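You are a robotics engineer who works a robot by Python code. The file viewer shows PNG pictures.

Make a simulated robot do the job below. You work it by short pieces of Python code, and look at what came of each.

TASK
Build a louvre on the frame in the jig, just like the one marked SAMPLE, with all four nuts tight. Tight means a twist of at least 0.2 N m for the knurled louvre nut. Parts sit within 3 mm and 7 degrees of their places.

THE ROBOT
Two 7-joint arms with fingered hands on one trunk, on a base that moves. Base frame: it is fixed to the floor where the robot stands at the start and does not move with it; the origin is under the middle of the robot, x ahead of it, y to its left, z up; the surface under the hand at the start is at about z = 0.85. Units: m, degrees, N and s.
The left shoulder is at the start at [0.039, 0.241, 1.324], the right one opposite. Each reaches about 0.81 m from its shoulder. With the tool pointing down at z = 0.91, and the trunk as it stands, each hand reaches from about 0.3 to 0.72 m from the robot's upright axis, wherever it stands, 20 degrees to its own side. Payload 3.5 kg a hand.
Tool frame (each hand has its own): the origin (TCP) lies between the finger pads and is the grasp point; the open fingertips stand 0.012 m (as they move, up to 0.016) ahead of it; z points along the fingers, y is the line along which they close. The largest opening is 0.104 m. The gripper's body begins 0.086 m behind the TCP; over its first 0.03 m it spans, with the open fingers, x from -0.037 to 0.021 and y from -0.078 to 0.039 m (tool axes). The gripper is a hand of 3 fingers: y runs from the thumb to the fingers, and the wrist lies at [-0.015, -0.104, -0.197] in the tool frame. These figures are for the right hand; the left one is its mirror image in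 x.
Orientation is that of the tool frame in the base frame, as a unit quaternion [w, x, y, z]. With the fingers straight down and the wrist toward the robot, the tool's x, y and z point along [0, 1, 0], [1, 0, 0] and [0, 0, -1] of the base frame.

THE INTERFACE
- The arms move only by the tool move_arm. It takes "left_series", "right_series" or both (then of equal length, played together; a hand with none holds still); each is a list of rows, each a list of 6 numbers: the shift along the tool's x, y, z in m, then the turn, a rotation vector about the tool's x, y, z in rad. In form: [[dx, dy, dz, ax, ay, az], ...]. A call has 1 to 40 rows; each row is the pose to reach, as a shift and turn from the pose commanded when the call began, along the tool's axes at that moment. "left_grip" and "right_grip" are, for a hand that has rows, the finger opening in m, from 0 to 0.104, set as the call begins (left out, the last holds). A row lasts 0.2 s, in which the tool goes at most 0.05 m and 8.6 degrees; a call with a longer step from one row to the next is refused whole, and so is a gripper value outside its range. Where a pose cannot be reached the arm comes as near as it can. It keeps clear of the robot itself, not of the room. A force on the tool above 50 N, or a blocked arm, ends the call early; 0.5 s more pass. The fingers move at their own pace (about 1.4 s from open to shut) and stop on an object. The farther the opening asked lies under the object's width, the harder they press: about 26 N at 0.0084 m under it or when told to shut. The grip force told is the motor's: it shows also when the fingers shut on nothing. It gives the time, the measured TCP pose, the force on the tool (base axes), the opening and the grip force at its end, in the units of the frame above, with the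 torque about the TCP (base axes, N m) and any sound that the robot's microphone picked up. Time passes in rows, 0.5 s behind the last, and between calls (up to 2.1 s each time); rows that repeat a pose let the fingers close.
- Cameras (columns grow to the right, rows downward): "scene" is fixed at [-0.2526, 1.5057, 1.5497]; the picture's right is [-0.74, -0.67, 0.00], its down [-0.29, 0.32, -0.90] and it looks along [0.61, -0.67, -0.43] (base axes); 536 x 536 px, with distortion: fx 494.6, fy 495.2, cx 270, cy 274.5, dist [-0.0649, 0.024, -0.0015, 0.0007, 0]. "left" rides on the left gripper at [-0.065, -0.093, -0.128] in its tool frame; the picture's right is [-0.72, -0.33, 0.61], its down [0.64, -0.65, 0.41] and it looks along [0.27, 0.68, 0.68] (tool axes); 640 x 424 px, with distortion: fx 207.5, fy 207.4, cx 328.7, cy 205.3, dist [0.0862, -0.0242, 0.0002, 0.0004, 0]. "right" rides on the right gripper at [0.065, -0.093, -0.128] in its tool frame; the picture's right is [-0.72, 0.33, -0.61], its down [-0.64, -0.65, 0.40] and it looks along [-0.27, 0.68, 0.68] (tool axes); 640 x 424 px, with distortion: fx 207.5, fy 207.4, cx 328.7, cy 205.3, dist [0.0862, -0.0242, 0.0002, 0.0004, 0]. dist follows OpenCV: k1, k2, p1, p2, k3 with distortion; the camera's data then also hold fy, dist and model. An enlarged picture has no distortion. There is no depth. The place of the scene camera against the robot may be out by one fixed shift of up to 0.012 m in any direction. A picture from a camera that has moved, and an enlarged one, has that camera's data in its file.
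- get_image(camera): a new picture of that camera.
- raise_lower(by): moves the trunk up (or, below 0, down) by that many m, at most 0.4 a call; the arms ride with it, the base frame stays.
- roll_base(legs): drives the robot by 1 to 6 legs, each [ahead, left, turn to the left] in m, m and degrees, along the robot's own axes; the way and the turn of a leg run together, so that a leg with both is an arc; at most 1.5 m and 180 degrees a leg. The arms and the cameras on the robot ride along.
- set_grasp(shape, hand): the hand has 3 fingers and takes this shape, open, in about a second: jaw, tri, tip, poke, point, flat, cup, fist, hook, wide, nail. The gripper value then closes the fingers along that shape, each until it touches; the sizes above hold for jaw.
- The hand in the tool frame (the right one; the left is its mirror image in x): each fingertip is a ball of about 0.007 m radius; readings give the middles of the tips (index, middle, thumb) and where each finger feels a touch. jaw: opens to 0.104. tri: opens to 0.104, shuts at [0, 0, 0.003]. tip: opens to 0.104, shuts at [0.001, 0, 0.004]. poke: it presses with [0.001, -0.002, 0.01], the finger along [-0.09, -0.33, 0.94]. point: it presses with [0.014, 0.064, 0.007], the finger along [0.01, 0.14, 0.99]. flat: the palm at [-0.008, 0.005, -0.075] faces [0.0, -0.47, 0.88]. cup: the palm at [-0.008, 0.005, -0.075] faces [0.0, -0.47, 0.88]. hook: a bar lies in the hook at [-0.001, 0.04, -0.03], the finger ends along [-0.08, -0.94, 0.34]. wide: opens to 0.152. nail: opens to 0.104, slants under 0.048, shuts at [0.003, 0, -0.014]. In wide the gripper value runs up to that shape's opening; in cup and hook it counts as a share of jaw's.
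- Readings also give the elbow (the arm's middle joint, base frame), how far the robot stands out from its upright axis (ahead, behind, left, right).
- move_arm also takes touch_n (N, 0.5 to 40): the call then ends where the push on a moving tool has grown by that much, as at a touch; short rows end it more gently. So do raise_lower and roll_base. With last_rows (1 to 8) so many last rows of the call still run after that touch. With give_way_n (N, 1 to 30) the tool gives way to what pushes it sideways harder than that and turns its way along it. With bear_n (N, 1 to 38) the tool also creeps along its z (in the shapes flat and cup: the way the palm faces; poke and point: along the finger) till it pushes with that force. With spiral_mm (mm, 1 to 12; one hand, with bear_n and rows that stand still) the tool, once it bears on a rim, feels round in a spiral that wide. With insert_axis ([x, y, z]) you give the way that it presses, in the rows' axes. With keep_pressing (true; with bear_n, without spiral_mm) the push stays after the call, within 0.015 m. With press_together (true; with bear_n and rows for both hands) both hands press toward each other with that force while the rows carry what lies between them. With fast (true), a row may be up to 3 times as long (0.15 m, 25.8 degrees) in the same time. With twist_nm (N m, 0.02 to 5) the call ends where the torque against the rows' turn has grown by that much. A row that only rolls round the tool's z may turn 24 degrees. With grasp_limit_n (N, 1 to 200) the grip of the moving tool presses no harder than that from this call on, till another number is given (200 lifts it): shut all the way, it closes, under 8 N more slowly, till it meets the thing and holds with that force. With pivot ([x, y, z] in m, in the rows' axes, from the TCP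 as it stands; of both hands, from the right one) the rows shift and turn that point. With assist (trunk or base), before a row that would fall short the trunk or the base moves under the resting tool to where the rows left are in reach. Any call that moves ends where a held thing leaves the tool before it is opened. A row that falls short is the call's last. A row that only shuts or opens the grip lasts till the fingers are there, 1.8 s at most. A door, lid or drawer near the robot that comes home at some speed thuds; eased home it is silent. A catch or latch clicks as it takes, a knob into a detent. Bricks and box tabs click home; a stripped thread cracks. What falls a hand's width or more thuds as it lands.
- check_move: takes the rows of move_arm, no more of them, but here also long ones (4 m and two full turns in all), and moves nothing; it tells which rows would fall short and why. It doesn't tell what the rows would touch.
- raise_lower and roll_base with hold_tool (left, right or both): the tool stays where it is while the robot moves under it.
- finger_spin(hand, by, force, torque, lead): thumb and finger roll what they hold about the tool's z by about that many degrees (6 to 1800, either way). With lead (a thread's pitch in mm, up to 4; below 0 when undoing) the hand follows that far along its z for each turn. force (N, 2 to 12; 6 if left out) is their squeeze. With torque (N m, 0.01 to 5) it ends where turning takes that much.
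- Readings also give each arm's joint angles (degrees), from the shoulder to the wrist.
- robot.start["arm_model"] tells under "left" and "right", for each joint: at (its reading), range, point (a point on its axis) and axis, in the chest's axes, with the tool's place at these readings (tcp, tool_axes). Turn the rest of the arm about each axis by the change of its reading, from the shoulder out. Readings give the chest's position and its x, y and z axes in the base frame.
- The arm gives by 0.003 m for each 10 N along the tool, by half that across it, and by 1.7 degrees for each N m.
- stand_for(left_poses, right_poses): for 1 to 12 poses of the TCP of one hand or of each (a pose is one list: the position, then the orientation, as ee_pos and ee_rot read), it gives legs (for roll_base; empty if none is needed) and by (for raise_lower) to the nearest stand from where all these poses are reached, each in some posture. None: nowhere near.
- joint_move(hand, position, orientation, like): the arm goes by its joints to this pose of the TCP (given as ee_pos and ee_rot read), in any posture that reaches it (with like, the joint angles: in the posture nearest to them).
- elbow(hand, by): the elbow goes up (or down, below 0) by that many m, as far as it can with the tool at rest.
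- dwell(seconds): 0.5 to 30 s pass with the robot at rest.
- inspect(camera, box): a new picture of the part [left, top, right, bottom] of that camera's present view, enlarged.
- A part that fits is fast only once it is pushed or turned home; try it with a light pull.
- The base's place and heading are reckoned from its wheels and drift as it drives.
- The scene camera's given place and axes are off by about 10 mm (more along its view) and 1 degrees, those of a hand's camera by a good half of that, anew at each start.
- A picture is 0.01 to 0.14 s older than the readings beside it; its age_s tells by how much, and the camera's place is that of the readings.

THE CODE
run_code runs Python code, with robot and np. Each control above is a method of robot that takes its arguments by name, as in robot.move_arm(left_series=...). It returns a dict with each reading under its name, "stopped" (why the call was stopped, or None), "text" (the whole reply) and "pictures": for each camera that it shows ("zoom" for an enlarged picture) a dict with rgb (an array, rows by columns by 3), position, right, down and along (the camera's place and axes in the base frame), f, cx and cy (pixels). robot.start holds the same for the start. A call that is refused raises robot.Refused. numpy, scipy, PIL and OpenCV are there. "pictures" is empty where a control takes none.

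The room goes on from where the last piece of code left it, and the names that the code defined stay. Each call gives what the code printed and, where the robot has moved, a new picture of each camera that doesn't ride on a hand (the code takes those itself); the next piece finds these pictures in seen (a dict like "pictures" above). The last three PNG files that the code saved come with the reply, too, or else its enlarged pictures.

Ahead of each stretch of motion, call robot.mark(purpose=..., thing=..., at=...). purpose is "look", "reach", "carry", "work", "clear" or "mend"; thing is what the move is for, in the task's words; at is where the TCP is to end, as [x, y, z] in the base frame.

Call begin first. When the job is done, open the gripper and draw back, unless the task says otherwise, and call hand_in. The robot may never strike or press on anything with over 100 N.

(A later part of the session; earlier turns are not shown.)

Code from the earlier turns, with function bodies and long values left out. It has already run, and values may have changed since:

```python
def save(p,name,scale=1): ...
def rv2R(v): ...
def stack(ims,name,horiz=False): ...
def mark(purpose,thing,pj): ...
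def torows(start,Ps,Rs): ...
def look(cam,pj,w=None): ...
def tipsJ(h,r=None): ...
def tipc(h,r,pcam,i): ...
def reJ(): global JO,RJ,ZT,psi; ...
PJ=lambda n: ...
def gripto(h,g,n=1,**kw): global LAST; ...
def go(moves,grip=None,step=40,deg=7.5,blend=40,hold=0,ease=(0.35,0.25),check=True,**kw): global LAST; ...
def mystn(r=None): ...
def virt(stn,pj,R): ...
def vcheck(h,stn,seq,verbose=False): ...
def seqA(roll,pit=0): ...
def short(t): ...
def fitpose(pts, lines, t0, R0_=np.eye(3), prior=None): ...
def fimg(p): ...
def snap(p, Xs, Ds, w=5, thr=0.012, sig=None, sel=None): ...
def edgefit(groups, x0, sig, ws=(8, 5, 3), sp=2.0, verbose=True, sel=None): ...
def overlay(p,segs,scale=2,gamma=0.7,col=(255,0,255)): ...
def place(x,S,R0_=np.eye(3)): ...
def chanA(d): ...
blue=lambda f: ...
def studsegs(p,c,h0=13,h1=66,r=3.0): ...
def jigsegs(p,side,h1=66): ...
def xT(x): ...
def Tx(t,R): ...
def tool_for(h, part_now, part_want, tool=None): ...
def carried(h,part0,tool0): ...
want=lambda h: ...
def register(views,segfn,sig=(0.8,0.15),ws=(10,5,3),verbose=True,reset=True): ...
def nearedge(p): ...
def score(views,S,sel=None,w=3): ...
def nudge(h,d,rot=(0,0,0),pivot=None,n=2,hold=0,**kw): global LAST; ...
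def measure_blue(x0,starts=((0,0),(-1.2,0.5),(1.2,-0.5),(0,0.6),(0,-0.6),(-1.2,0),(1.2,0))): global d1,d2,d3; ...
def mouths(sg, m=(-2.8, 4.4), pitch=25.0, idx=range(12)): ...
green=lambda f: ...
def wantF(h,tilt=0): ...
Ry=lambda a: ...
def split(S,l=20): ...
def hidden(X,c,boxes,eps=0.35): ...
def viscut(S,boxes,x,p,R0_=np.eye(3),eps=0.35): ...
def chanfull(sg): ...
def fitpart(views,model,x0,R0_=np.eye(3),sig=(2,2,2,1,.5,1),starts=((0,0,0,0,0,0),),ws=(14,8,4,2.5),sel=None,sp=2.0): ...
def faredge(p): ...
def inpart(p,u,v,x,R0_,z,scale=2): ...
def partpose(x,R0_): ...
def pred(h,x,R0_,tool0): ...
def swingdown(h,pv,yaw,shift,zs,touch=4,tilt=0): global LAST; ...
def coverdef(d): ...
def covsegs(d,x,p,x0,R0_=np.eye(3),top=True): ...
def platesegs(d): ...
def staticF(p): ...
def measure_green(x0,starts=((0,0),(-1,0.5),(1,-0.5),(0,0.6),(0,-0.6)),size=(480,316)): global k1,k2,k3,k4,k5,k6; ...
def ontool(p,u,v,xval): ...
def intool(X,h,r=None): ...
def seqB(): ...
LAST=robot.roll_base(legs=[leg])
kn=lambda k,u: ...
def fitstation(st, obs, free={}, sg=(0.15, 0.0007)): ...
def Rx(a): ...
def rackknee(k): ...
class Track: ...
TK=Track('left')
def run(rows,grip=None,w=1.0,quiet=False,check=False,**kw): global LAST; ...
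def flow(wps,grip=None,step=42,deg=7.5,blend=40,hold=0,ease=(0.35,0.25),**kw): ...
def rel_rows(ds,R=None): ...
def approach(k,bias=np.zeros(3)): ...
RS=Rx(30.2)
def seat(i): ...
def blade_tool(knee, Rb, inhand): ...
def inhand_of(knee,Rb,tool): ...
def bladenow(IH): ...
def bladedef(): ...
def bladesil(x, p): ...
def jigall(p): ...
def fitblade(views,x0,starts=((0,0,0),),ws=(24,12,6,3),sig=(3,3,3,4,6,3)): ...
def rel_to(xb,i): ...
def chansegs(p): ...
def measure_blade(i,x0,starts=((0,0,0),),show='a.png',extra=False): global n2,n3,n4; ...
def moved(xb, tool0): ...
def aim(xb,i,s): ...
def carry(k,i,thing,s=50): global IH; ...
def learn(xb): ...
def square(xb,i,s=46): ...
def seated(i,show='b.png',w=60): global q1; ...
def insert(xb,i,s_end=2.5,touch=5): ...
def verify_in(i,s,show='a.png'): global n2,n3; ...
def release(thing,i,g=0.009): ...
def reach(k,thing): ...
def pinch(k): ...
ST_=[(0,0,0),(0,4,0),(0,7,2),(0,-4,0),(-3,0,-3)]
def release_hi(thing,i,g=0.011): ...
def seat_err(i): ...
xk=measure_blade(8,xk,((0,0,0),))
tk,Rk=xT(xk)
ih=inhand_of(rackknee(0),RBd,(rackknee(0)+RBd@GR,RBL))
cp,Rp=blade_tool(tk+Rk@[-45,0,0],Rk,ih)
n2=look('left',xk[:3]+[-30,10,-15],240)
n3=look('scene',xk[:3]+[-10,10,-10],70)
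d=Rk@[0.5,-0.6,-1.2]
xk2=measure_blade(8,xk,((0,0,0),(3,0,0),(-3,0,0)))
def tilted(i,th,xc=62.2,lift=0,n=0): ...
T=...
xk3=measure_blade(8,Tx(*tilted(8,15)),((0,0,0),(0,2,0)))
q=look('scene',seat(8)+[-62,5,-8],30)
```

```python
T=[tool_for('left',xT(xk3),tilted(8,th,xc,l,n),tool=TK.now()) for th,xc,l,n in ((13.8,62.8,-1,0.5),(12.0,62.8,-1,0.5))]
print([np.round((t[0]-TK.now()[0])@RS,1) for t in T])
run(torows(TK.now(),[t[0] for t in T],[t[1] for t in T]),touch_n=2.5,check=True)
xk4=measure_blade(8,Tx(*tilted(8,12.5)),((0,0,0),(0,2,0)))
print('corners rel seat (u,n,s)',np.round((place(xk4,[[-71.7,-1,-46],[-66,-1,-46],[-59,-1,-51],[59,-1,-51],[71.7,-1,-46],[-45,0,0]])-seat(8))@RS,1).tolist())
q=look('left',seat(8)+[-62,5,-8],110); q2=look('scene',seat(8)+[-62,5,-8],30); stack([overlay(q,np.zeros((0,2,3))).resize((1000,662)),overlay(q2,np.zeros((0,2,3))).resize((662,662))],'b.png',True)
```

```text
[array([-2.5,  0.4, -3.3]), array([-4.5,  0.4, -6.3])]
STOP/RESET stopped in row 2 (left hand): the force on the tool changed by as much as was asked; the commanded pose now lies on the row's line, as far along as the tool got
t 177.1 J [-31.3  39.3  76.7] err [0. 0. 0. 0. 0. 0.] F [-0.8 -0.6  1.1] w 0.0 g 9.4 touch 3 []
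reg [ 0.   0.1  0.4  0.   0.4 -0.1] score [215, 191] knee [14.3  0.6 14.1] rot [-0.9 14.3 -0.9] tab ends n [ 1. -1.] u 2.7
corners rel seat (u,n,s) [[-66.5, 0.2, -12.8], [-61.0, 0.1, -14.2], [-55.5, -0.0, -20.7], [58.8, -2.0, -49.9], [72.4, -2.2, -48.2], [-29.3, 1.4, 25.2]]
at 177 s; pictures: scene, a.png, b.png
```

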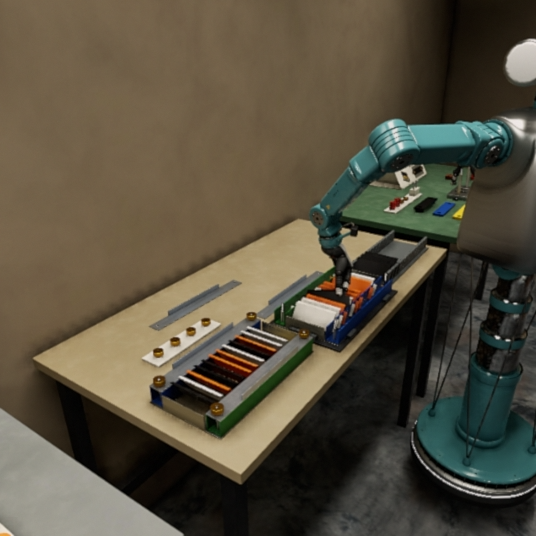

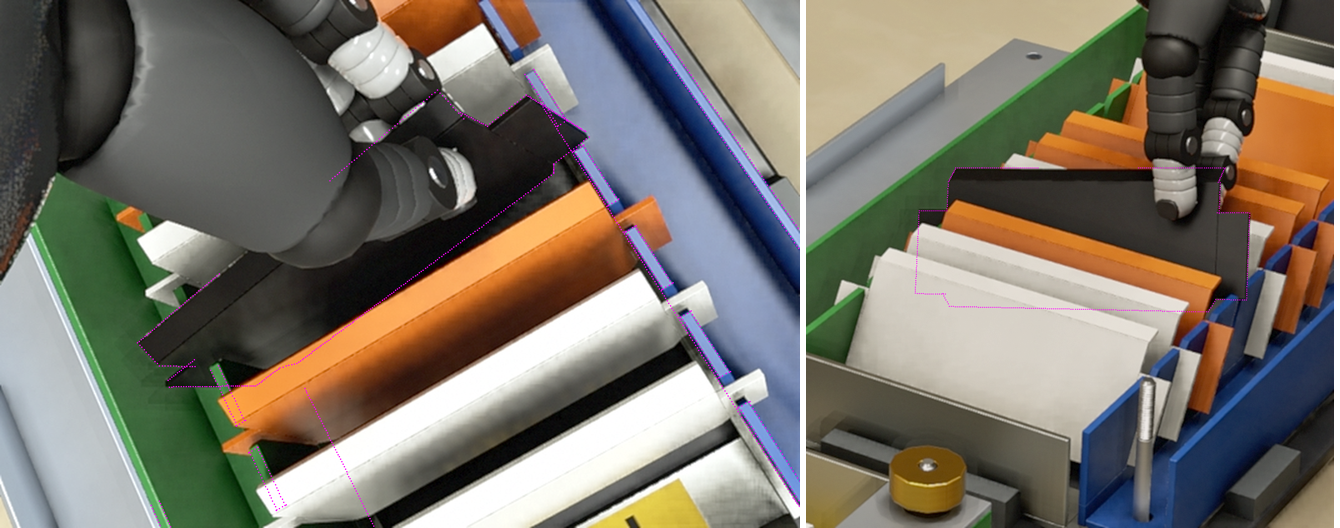

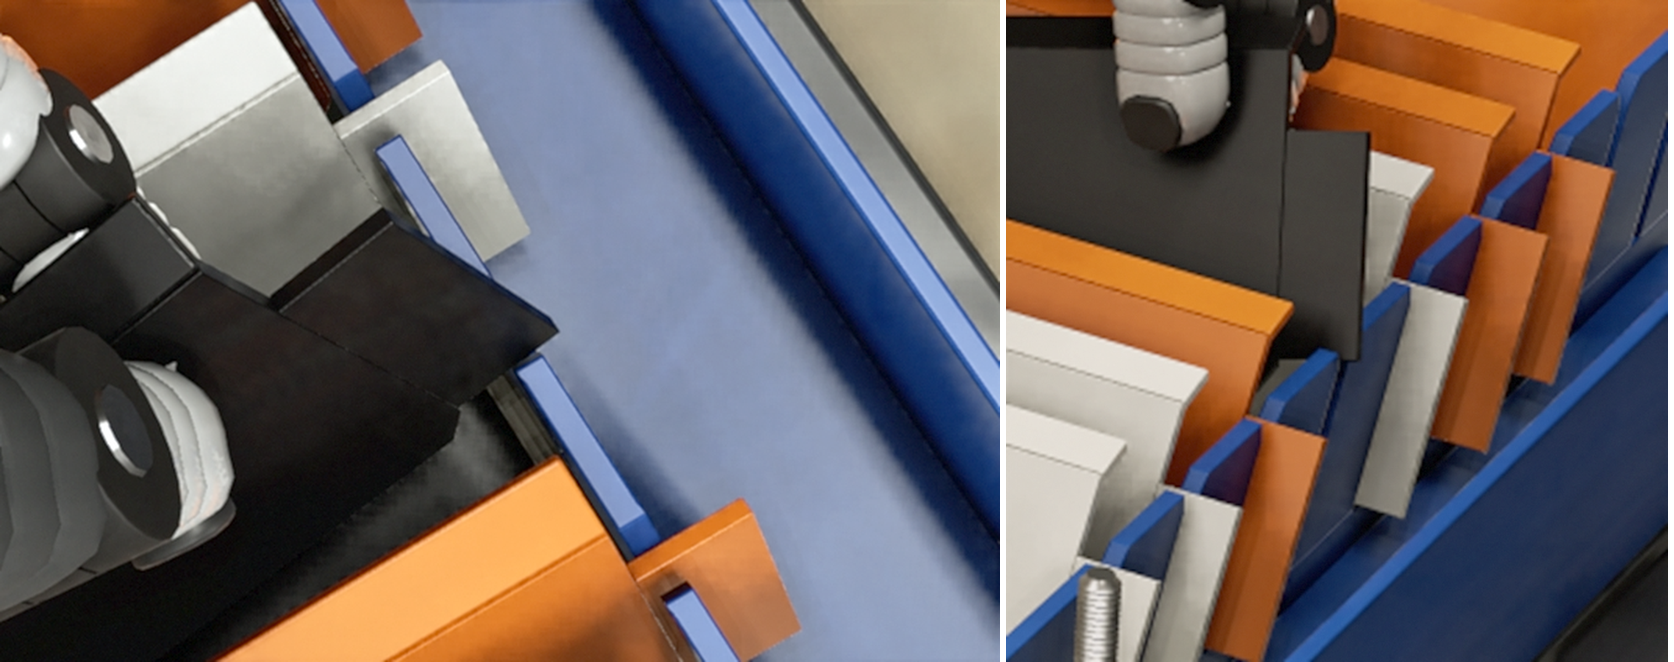

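```python
ds=[RS@[0,a,b] for a,b in ((-1.5,1.2),(-3.5,4),(-6,9),(-9,20))]
mark('clear','black blade',TK.now()[0]+ds[-1]); run(rel_rows(ds),0.012,w=0.7); print(LAST.get('left_touch'))
seated(8,'b.png',60); xs=Tx(seat(8),RS); n2=look('left',seat(8)+[-20,10,-10],260); overlay(n2,place(xs,bladesil(xs,n2))).save('a.png')
```

```text
t 178.2 J [-30.8  20.6  88.8] err [ 0.3 -0.3 -0.3 -0.  -0.2  0. ] F [-1.   0.2  0.4] w 0.0118 g 0.0 touch 0 []
None
at 178 s; pictures: scene, b.png, a.png
```

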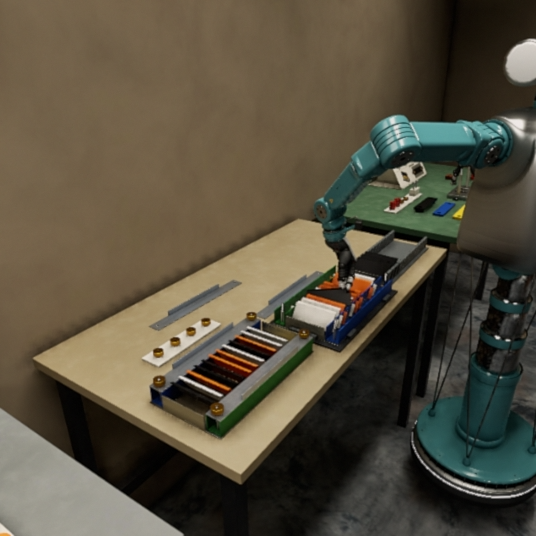

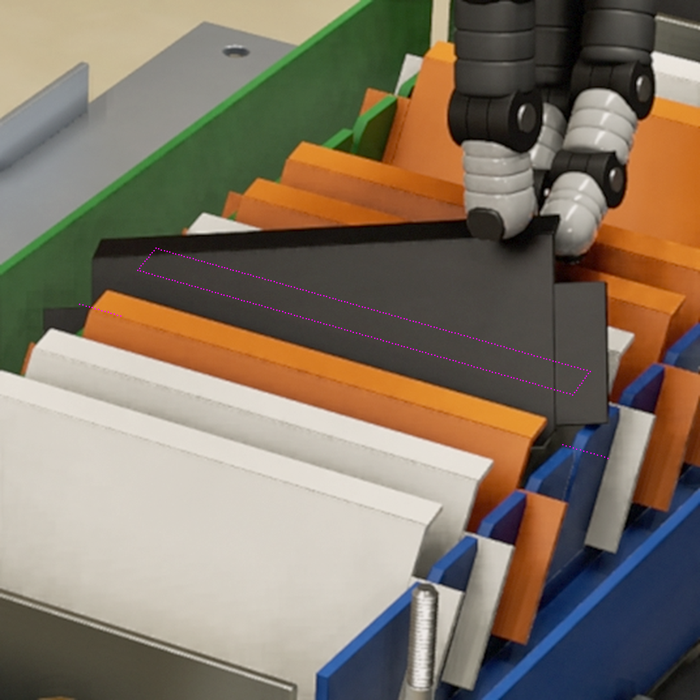

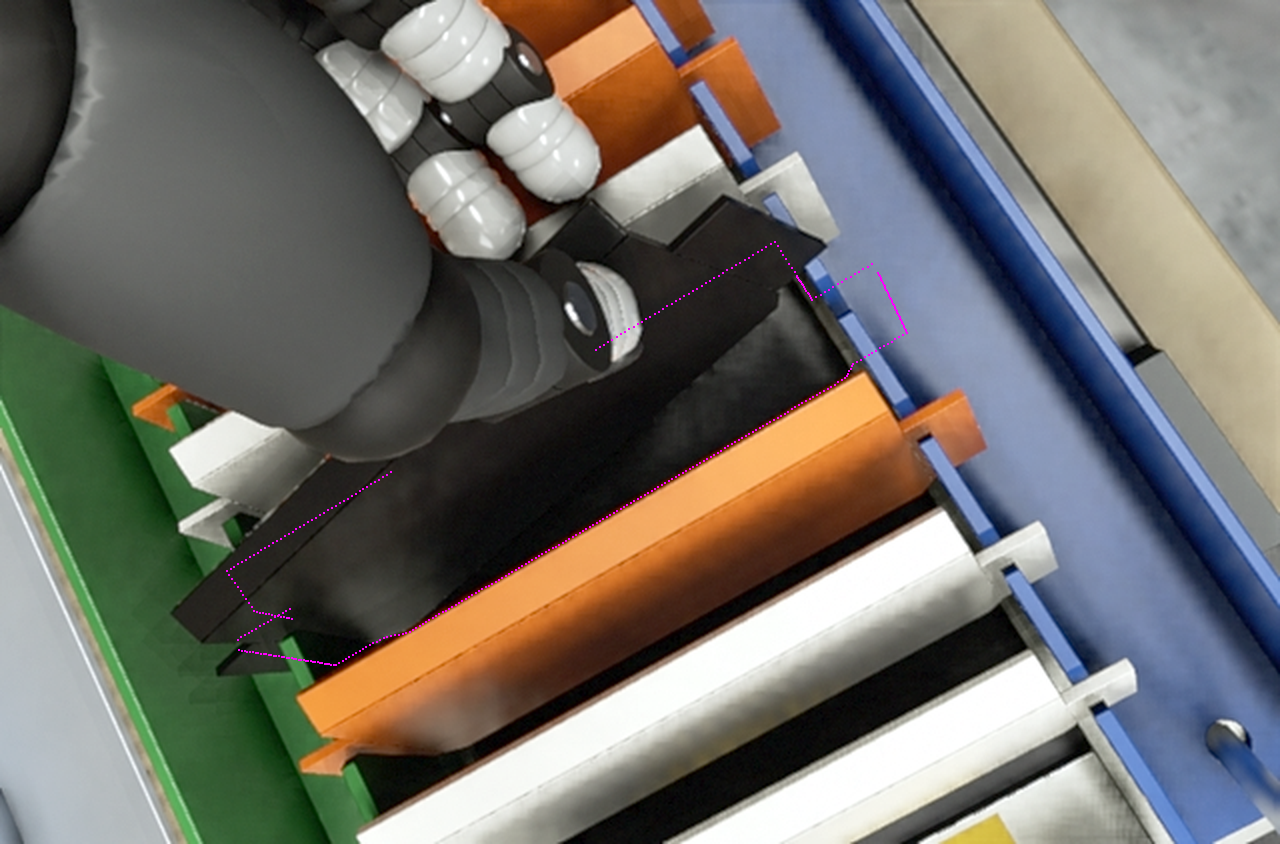

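```python
xk5=measure_blade(8,Tx(*tilted(8,17.4,62,0,-3)),((0,0,2),(0,0,4),(2,0,3)))
print('corners rel seat (u,n,s)',np.round((place(xk5,[[-71.7,-1,-46],[-68,-1,-46],[-59,-1,-51],[59,-1,-51],[71.7,-1,-46],[-45,0,0]])-seat(8))@RS,1).tolist())
tk,Rk=xT(xk5); print('tips in blade axes',np.round((tipsJ('left')-tk)@Rk,1).tolist())
q=look('left',seat(8)+[-62,0,0],130); q2=look('scene',seat(8)+[-55,0,5],36); stack([overlay(q,place(xk5,bladesil(xk5,q))).resize((1000,662)),overlay(q2,place(xk5,bladesil(xk5,q2))).resize((662,662))],'b.png',True)
```

```text
reg [ 1.8  0.7  0.6  0.   0.6 -0.1] score [285, 177] knee [15.9 -3.1 16.9] rot [ 0.3 17.7  3.1] tab ends n [-6.5  0. ] u 1.6
corners rel seat (u,n,s) [[-66.3, -8.1, -5.1], [-62.8, -7.9, -6.2], [-55.7, -7.5, -13.7], [56.5, -1.1, -49.6], [70.1, -0.4, -48.7], [-26.9, -5.6, 30.6]]
tips in blade axes [[-58.2, -18.3, 4.0], [-41.2, -17.8, 5.6], [-50.5, 10.1, 5.8]]
at 178 s; pictures: a.png, b.png
```

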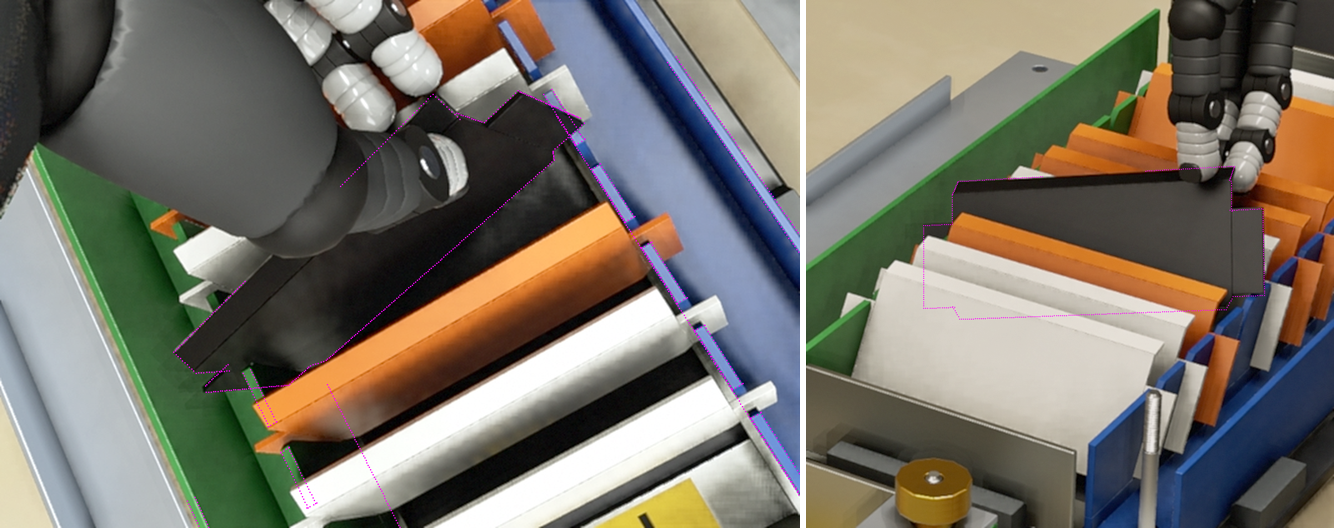

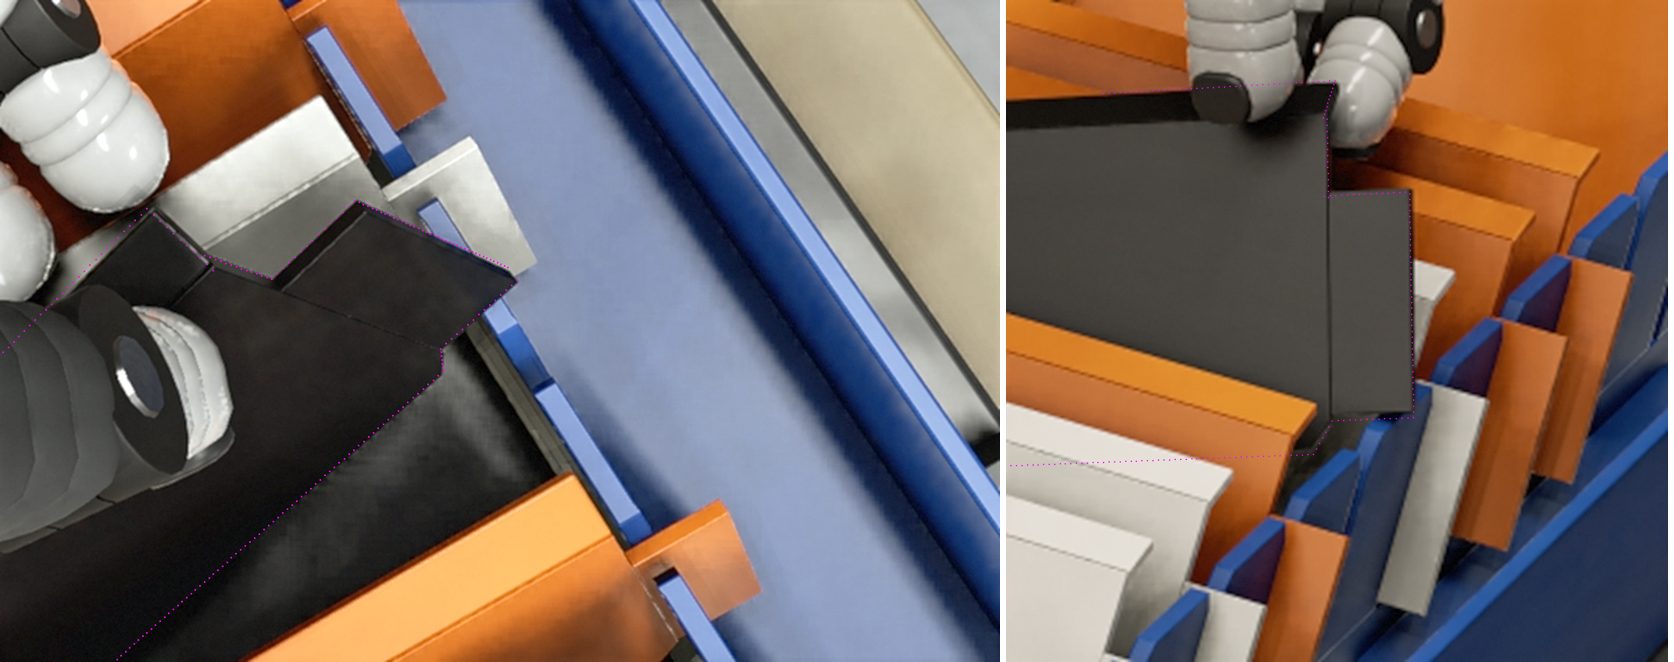

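```python
hv=Rk.T@np.array([0,1.,0]); print(hv)
d0=np.array([2.0,0.6,6.6]); dirv=np.array([0.2,0.864,-0.503])
ds=[Rk@(d0*[1,0,0.9]),Rk@(d0+4*dirv),Rk@(d0+7.5*dirv),Rk@(d0+10.5*dirv),Rk@(d0+13.5*dirv)]
print(np.round(ds,1))
mark('mend','black blade',TK.now()[0]+ds[-1]); run(rel_rows(ds),touch_n=3,check=True); print(LAST.get('left_touch'))
seated(8,'b.png',60); xs=Tx(seat(8),RS); n2=look('left',seat(8)+[-20,10,-10],260); overlay(n2,place(xs,bladesil(xs,n2))).save('a.png')
```

```text
[ 0.2002  0.8561 -0.4765]
[[ 3.7 -2.4  4.4]
 [ 3.8  1.8  5.2]
 [ 3.8  5.4  5.1]
 [ 3.8  8.5  5.1]
 [ 3.8 11.5  5. ]]
t 179.7 J [-26.8  30.   93.1] err [ 0.2 -1.2 -0.5 -0.  -0.1  0.1] F [-0.5  0.2  0.1] w 0.0128 g 0.0 touch 0 []
None
at 180 s; pictures: scene, b.png, a.png
```

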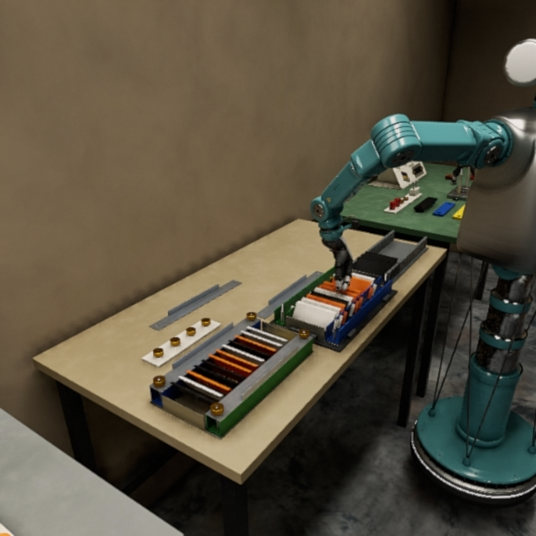

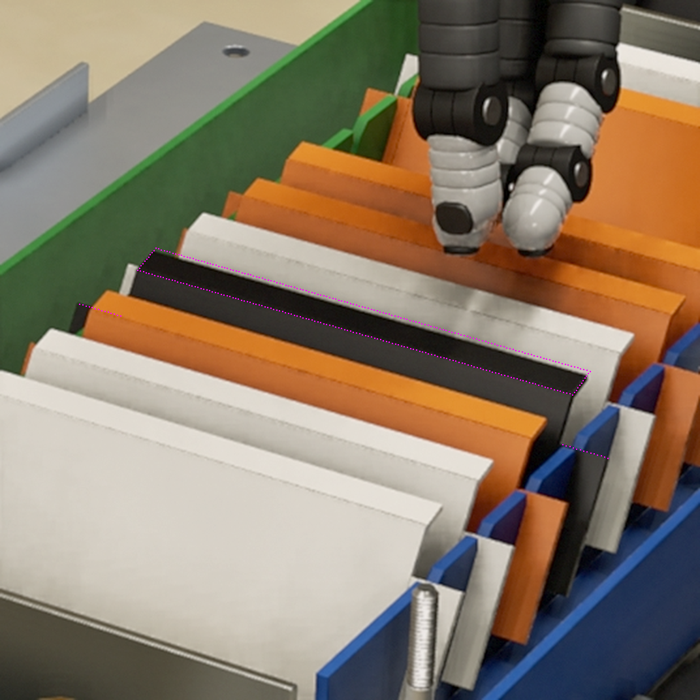

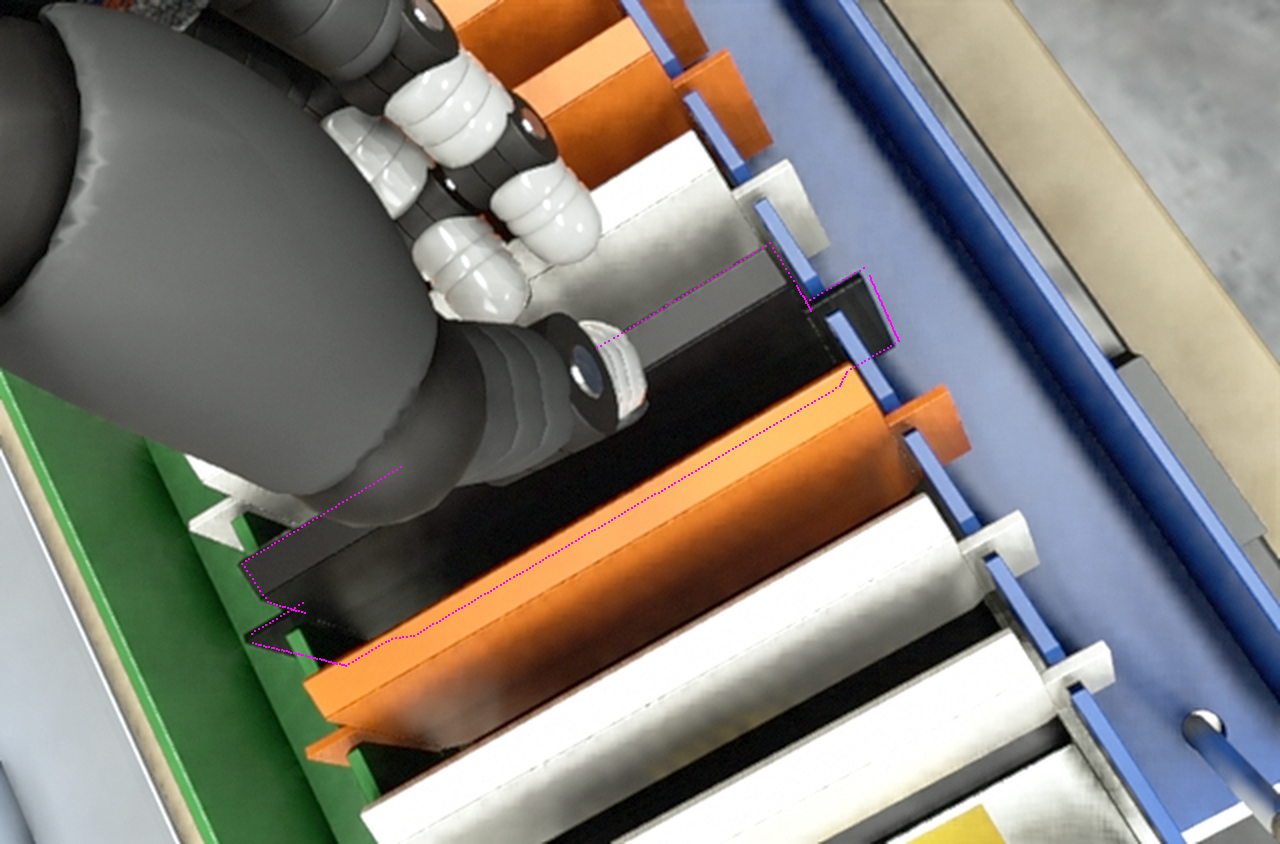

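```python
def release_diag(thing,i,g=0.014,path=((-1,2.5),(-5,7),(-10,12),(-15,17),(-19,24))):
    p,R=TK.now(); n0=((p-seat(i))@RS)[1]+2
    ds=[RS@[0,a-n0,b] for a,b in path]
    mark('clear',thing,p+ds[-1]); run(rel_rows(ds),g,w=0.7); print(' touch',LAST.get('left_touch'))
reach(2,'black blade'); pinch(2)
x0=carry(2,4,'black blade',55); xbl=measure_blade(4,x0,ST_); learn(xbl)
```

```text
t 182.7 J [  -2.1 -323.3   49.6] err [-0.6  0.4 -0.4 -0.1  0.1 -0. ] F [-0.7  0.1 -0.2] w 0.0155 g 0.0 touch 0 []
 tips in blade axes [[-9.2, -16.1, -8.7], [9.2, -17.4, -9.9], [-1.1, 13.0, -7.3]] None
t 184.0 J [   0.7 -323.3   51.4] err [ 0.2  0.3  0.2 -0.   0.2 -0.2] F [-0.7 -0.5 -0.8] w 0.0 g 9.0 touch 3 []
 touch [[-0.0056, 0.0009, 0.0018], [0.011, -0.0007, 0.0032], [0.0001, -0.0031, 0.0029]] tips [[-5.4, -6.1, -7.1], [11.5, -5.1, -7.9], [0.8, 7.2, -6.5]]
t 186.8 J [  0.2 -77.4 103.6] err [-0.1 -0.5  0.2  0.  -0.   0.3] F [ 0.2 -1.6 -0.2] w 0.0 g 8.6 touch 3 []
reg [ 1.3  1.2  0.5  0.1  0.1 -0. ] score [314, 252] knee [-0.2  0.8 55. ] rot [-3.1  0.4  4.3] tab ends n [-6.2  2.7] u -0.4
 in-hand change [-0.3  1.1 -0.2 -4.6  1.5  3.3]
at 187 s; pictures: scene, a.png
```

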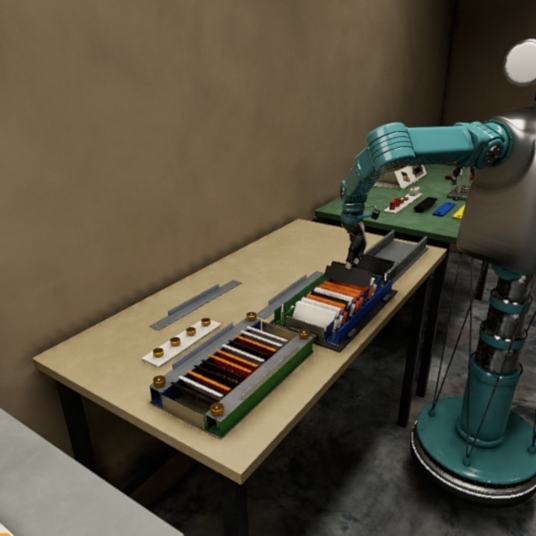

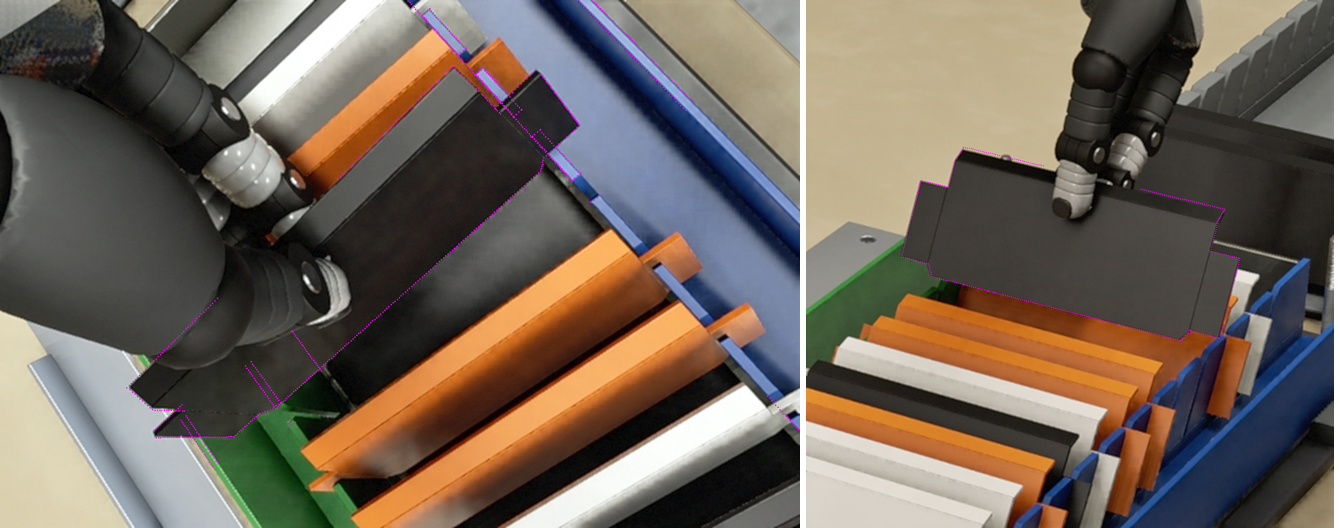

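```python
insert(xbl,4,13,4); verify_in(4,13)
```

```text
t 189.2 J [ -0.3 -56.3  67.3] err [-0.6  0.   0.5  0.1 -0.2 -0.2] F [ 0.1 -0.2 -0.7] w 0.0 g 9.5 touch 3 []
at 189 s; pictures: scene, a.png
```

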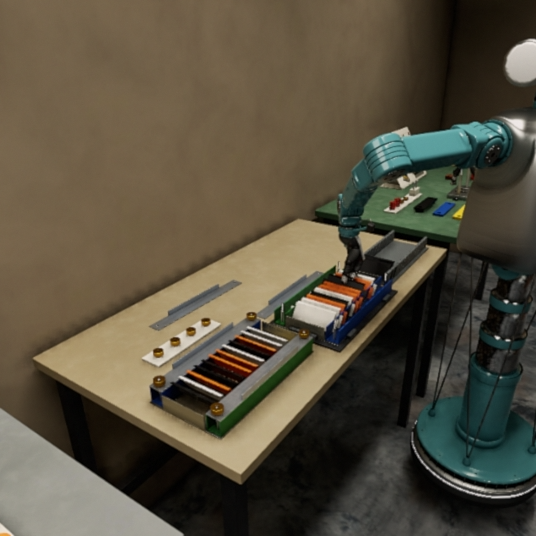

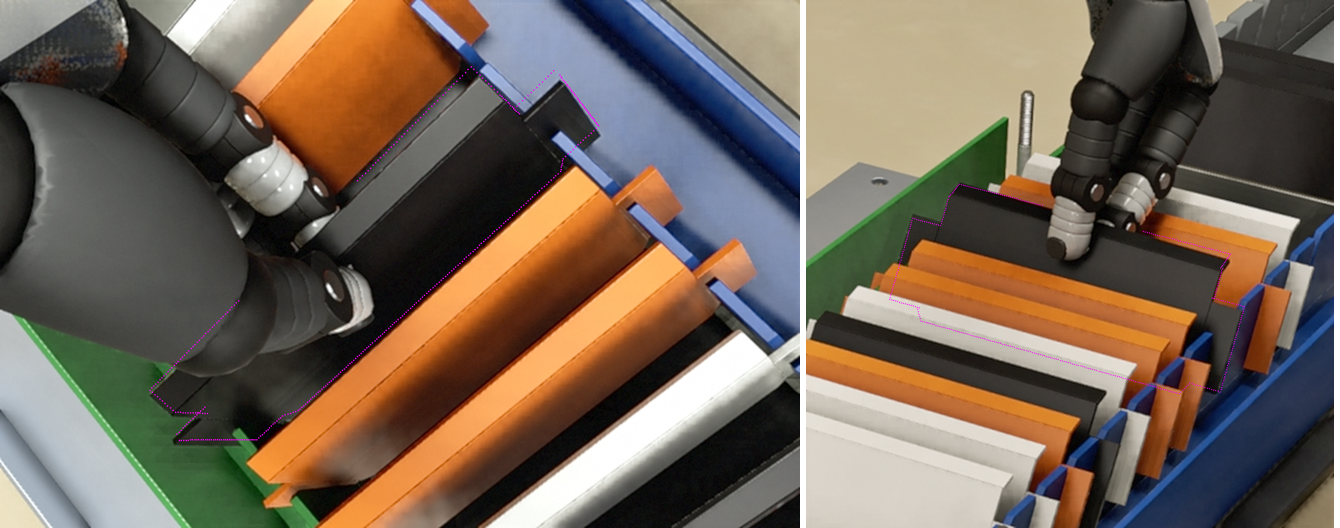

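```python
release_diag('black blade',4,0.013,((-1,1.5),(-3.5,5.5),(-7,12),(-11,22))); _=seated(4)
```

```text
t 190.5 J [  1.4 -77.5  80.8] err [ 1.  -0.8  0.3 -0.  -0.3 -0.3] F [ 0.1  0.8 -1.1] w 0.0138 g 0.1 touch 0 []
 touch None
at 190 s; pictures: scene, b.png
```

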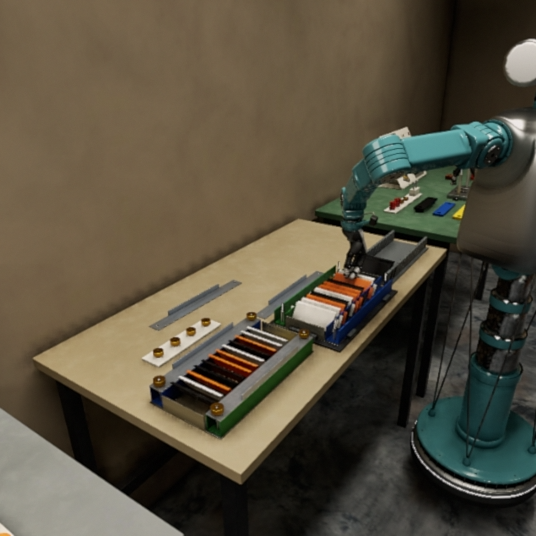

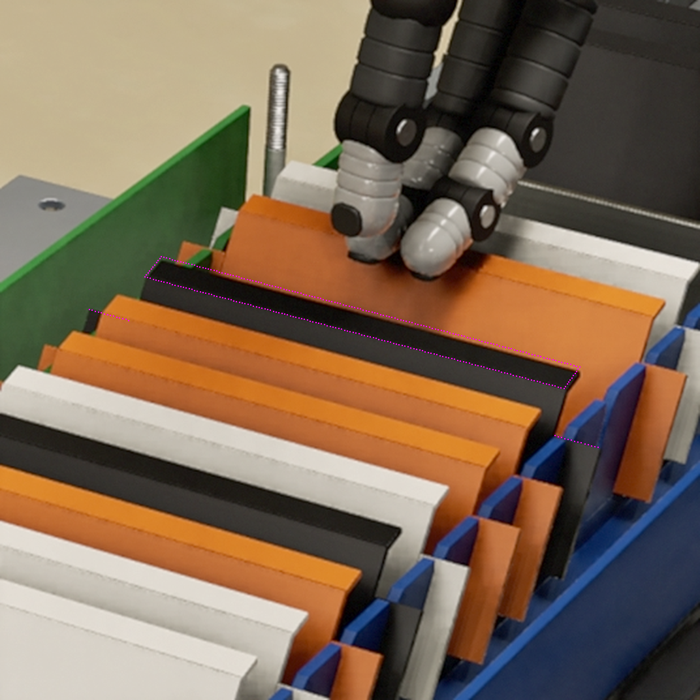

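```python
reach(1,'black blade'); pinch(1)
x0=carry(1,3,'black blade',55); xbl=measure_blade(3,x0,ST_); learn(xbl)
```

```text
t 193.0 J [   2.  -293.1   50. ] err [ 1.5  0.7 -0.6  0.   0.  -0.1] F [-0.6  0.3  0. ] w 0.0139 g 0.0 touch 0 []
 tips in blade axes [[-3.7, -14.8, -8.3], [12.6, -15.8, -8.6], [1.6, 15.2, -7.6]] None
t 194.3 J [  -0.6 -294.3   52.8] err [ 0.3 -0.4  1.4  0.1  0.  -0. ] F [ 0.2 -0.1  0.8] w 0.0009 g 8.4 touch 3 []
 touch [[-0.0061, 0.0002, 0.0008], [0.0109, -0.0006, 0.0036], [0.0, -0.0011, 0.0026]] tips [[-5.7, -5.8, -5.1], [10.8, -7.0, -6.1], [-0.4, 5.3, -4.2]]
t 197.0 J [  -0.5 -100.5  102.9] err [ 0.4  1.3 -0.5  0.3 -0.  -0. ] F [-0.5 -0.3 -1. ] w 0.0 g 8.6 touch 3 []
reg [-0.3  1.5 -1.7  0.1  0.   0.1] score [323, 242] knee [-1.3  1.6 54.5] rot [-2.2 -0.3  0.5] tab ends n [-0.7  0.3] u -1.0
 in-hand change [-1.5  1.7 -0.4 -3.7  0.7 -0.5]
at 197 s; pictures: scene, a.png
```

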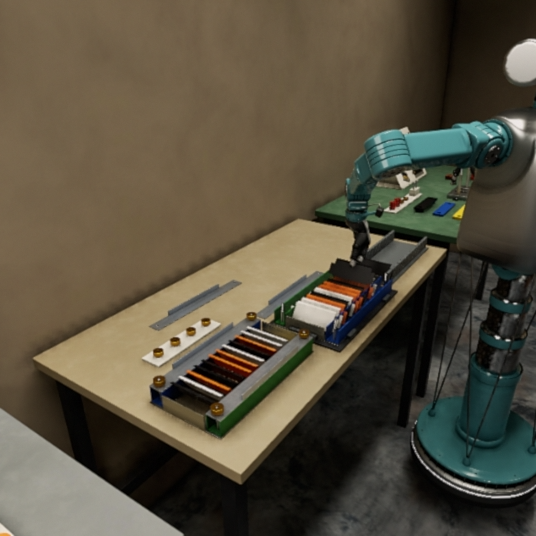

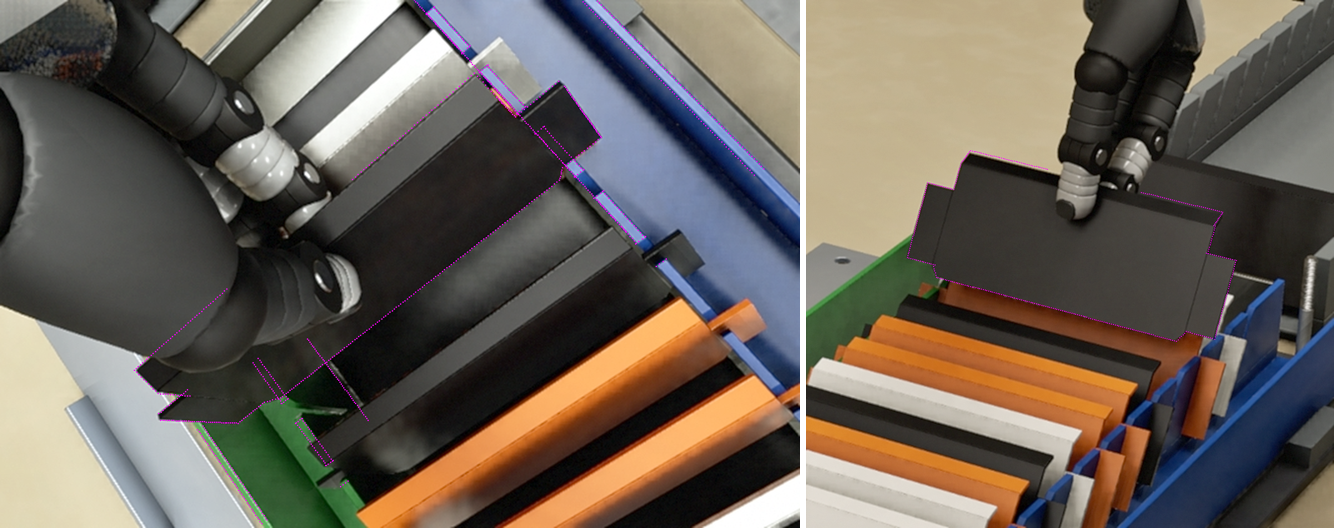

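```python
try: insert(xbl,3,21.5,3.5)
except AssertionError: print('touched')
x1=measure_blade(3,Tx(seat(3)+RS@[0,0,22],RS),((0,0,0),(0,5,0),(0,-5,0)))
```

```text
STOP/RESET stopped in row 7 (left hand): the force on the tool changed by as much as was asked; the commanded pose now lies on the row's line, as far along as the tool got
t 199.3 J [ -0.4 -87.   74.9] err [0. 0. 0. 0. 0. 0.] F [-0.5  0.8  0.6] w 0.0 g 9.4 touch 3 []
touched
reg [ 2.3  0.5 -1.6  0.   0.4 -0.1] score [204, 226] knee [-0.3 -0.2 22.2] rot [ 6.8  0.9 -0.3] tab ends n [5.7 5.1] u -1.1
at 199 s; pictures: scene, a.png
```

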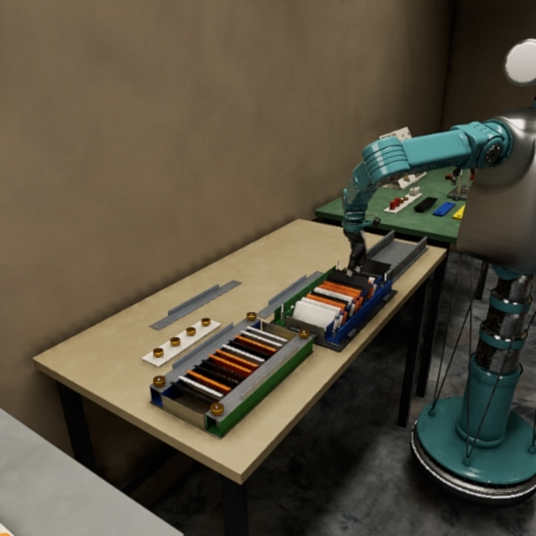

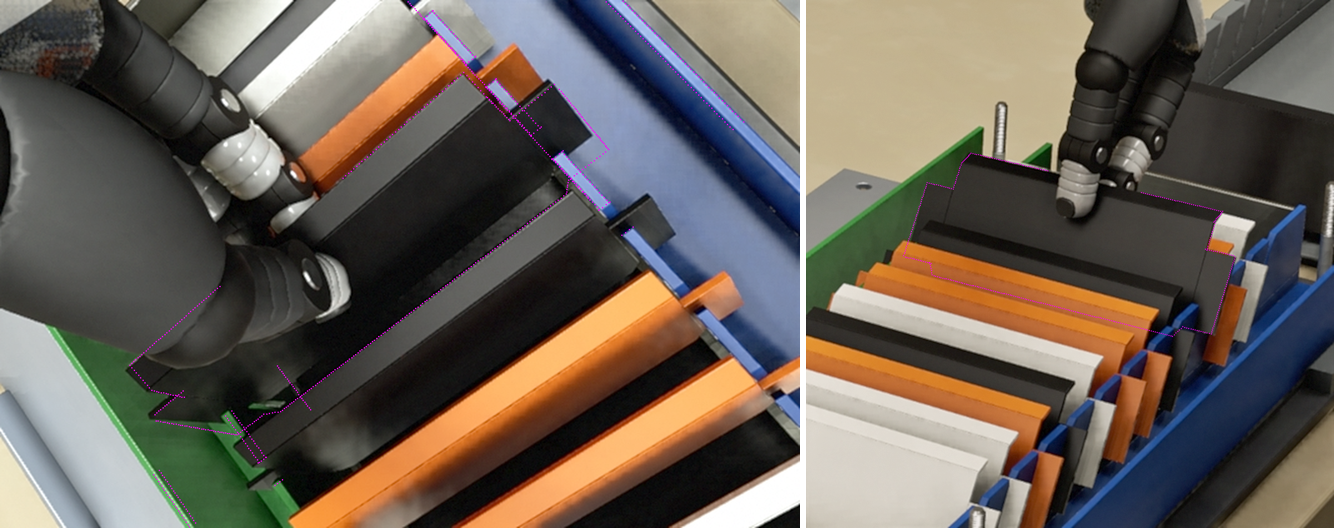

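```python
release_diag('black blade',3,0.014,((-1,3),(-5,7.5),(-10,12.5),(-15,17.5),(-19,24))); _=seated(3)
```

```text
t 200.8 J [   1.6 -113.8   85.8] err [ 0.8  0.3 -0.3  0.  -0.  -0. ] F [0.1 0.3 0.3] w 0.0139 g 0.1 touch 0 []
 touch None
at 201 s; pictures: scene, b.png
```

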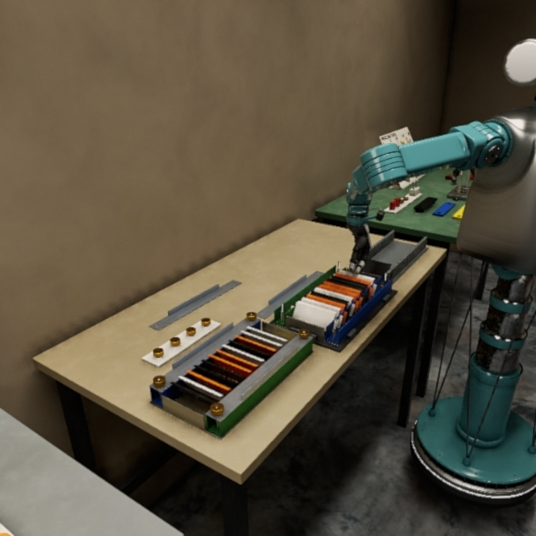

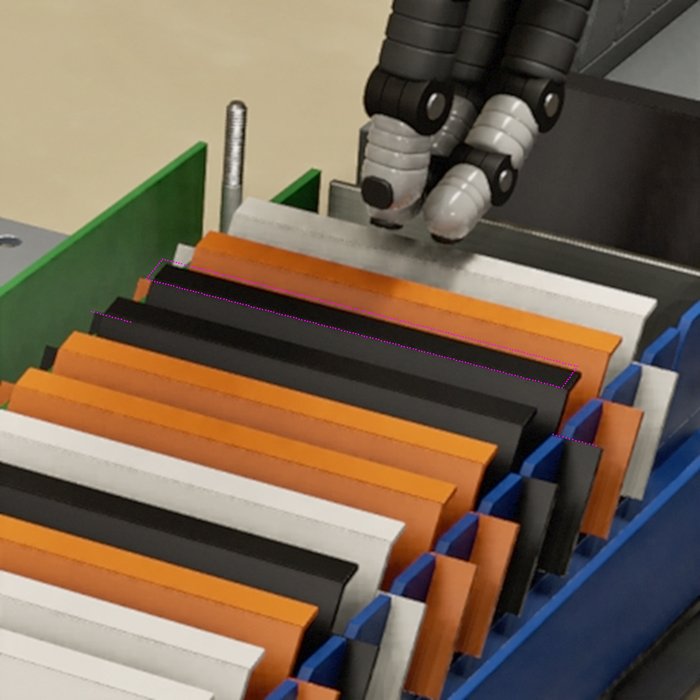

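```python
reach(0,'black blade'); pinch(0)
x0=carry(0,0,'black blade',55); xbl=measure_blade(0,x0,ST_); learn(xbl)
```

```text
t 203.0 J [  -1.  -265.6   49.9] err [-0.3 -0.8 -0.2  0.1 -0.  -0. ] F [0.4 0.2 0.1] w 0.015 g 0.1 touch 0 []
 tips in blade axes [[-6.6, -17.5, -8.3], [10.1, -18.6, -7.5], [-0.4, 10.6, -5.9]] None
t 204.3 J [   0.5 -262.1   51.3] err [ 0.2  0.7  0.3  0.2  0.  -0.1] F [-0.5 -0.1  0.3] w 0.0 g 8.4 touch 3 []
 touch [[-0.006, 0.0023, 0.003], [0.0115, 0.0008, 0.0046], [0.0004, -0.0009, 0.003]] tips [[-6.0, -7.1, -8.5], [11.4, -5.9, -7.9], [0.8, 6.7, -6.3]]
t 206.4 J [   0.3 -175.9  105.5] err [-0.1  0.1  1.5  0.1  0.3 -0.1] F [-0.1  1.2 -0.3] w 0.0 g 9.4 touch 3 []
reg [0.4 1.2 0.5 0.2 0.2 0. ] score [320, 262] knee [ 0.2  1.  55.7] rot [ 0.  -1.2  4.1] tab ends n [-3.2  5.3] u 1.3
 in-hand change [-0.1  0.8  0.  -1.5 -0.2  3.2]
at 206 s; pictures: scene, a.png
```

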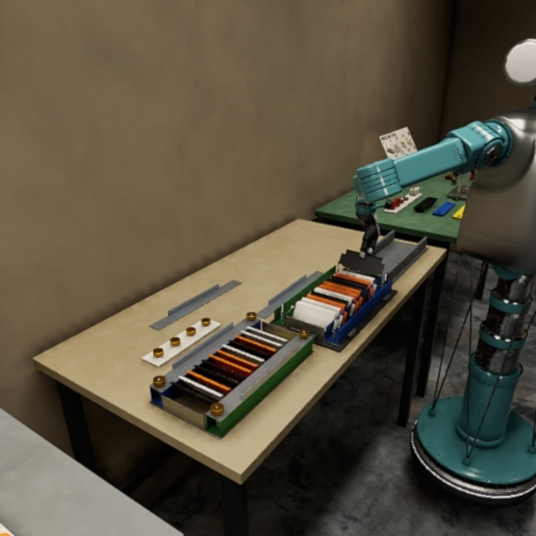

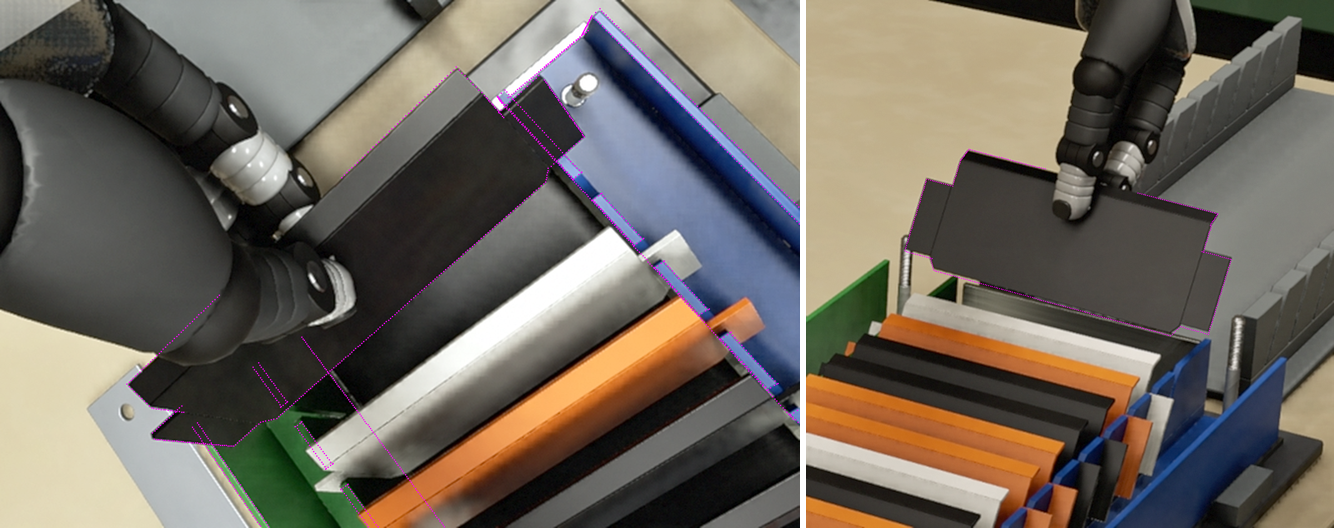

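```python
insert(xbl,0,13,4); verify_in(0,13)
```

```text
t 208.9 J [  -0.2 -156.3   67.4] err [-0.1 -0.7  0.7 -0.1 -0.1  0.1] F [ 1.1  0.8 -0.4] w 0.0 g 9.0 touch 3 []
at 209 s; pictures: scene, a.png
```

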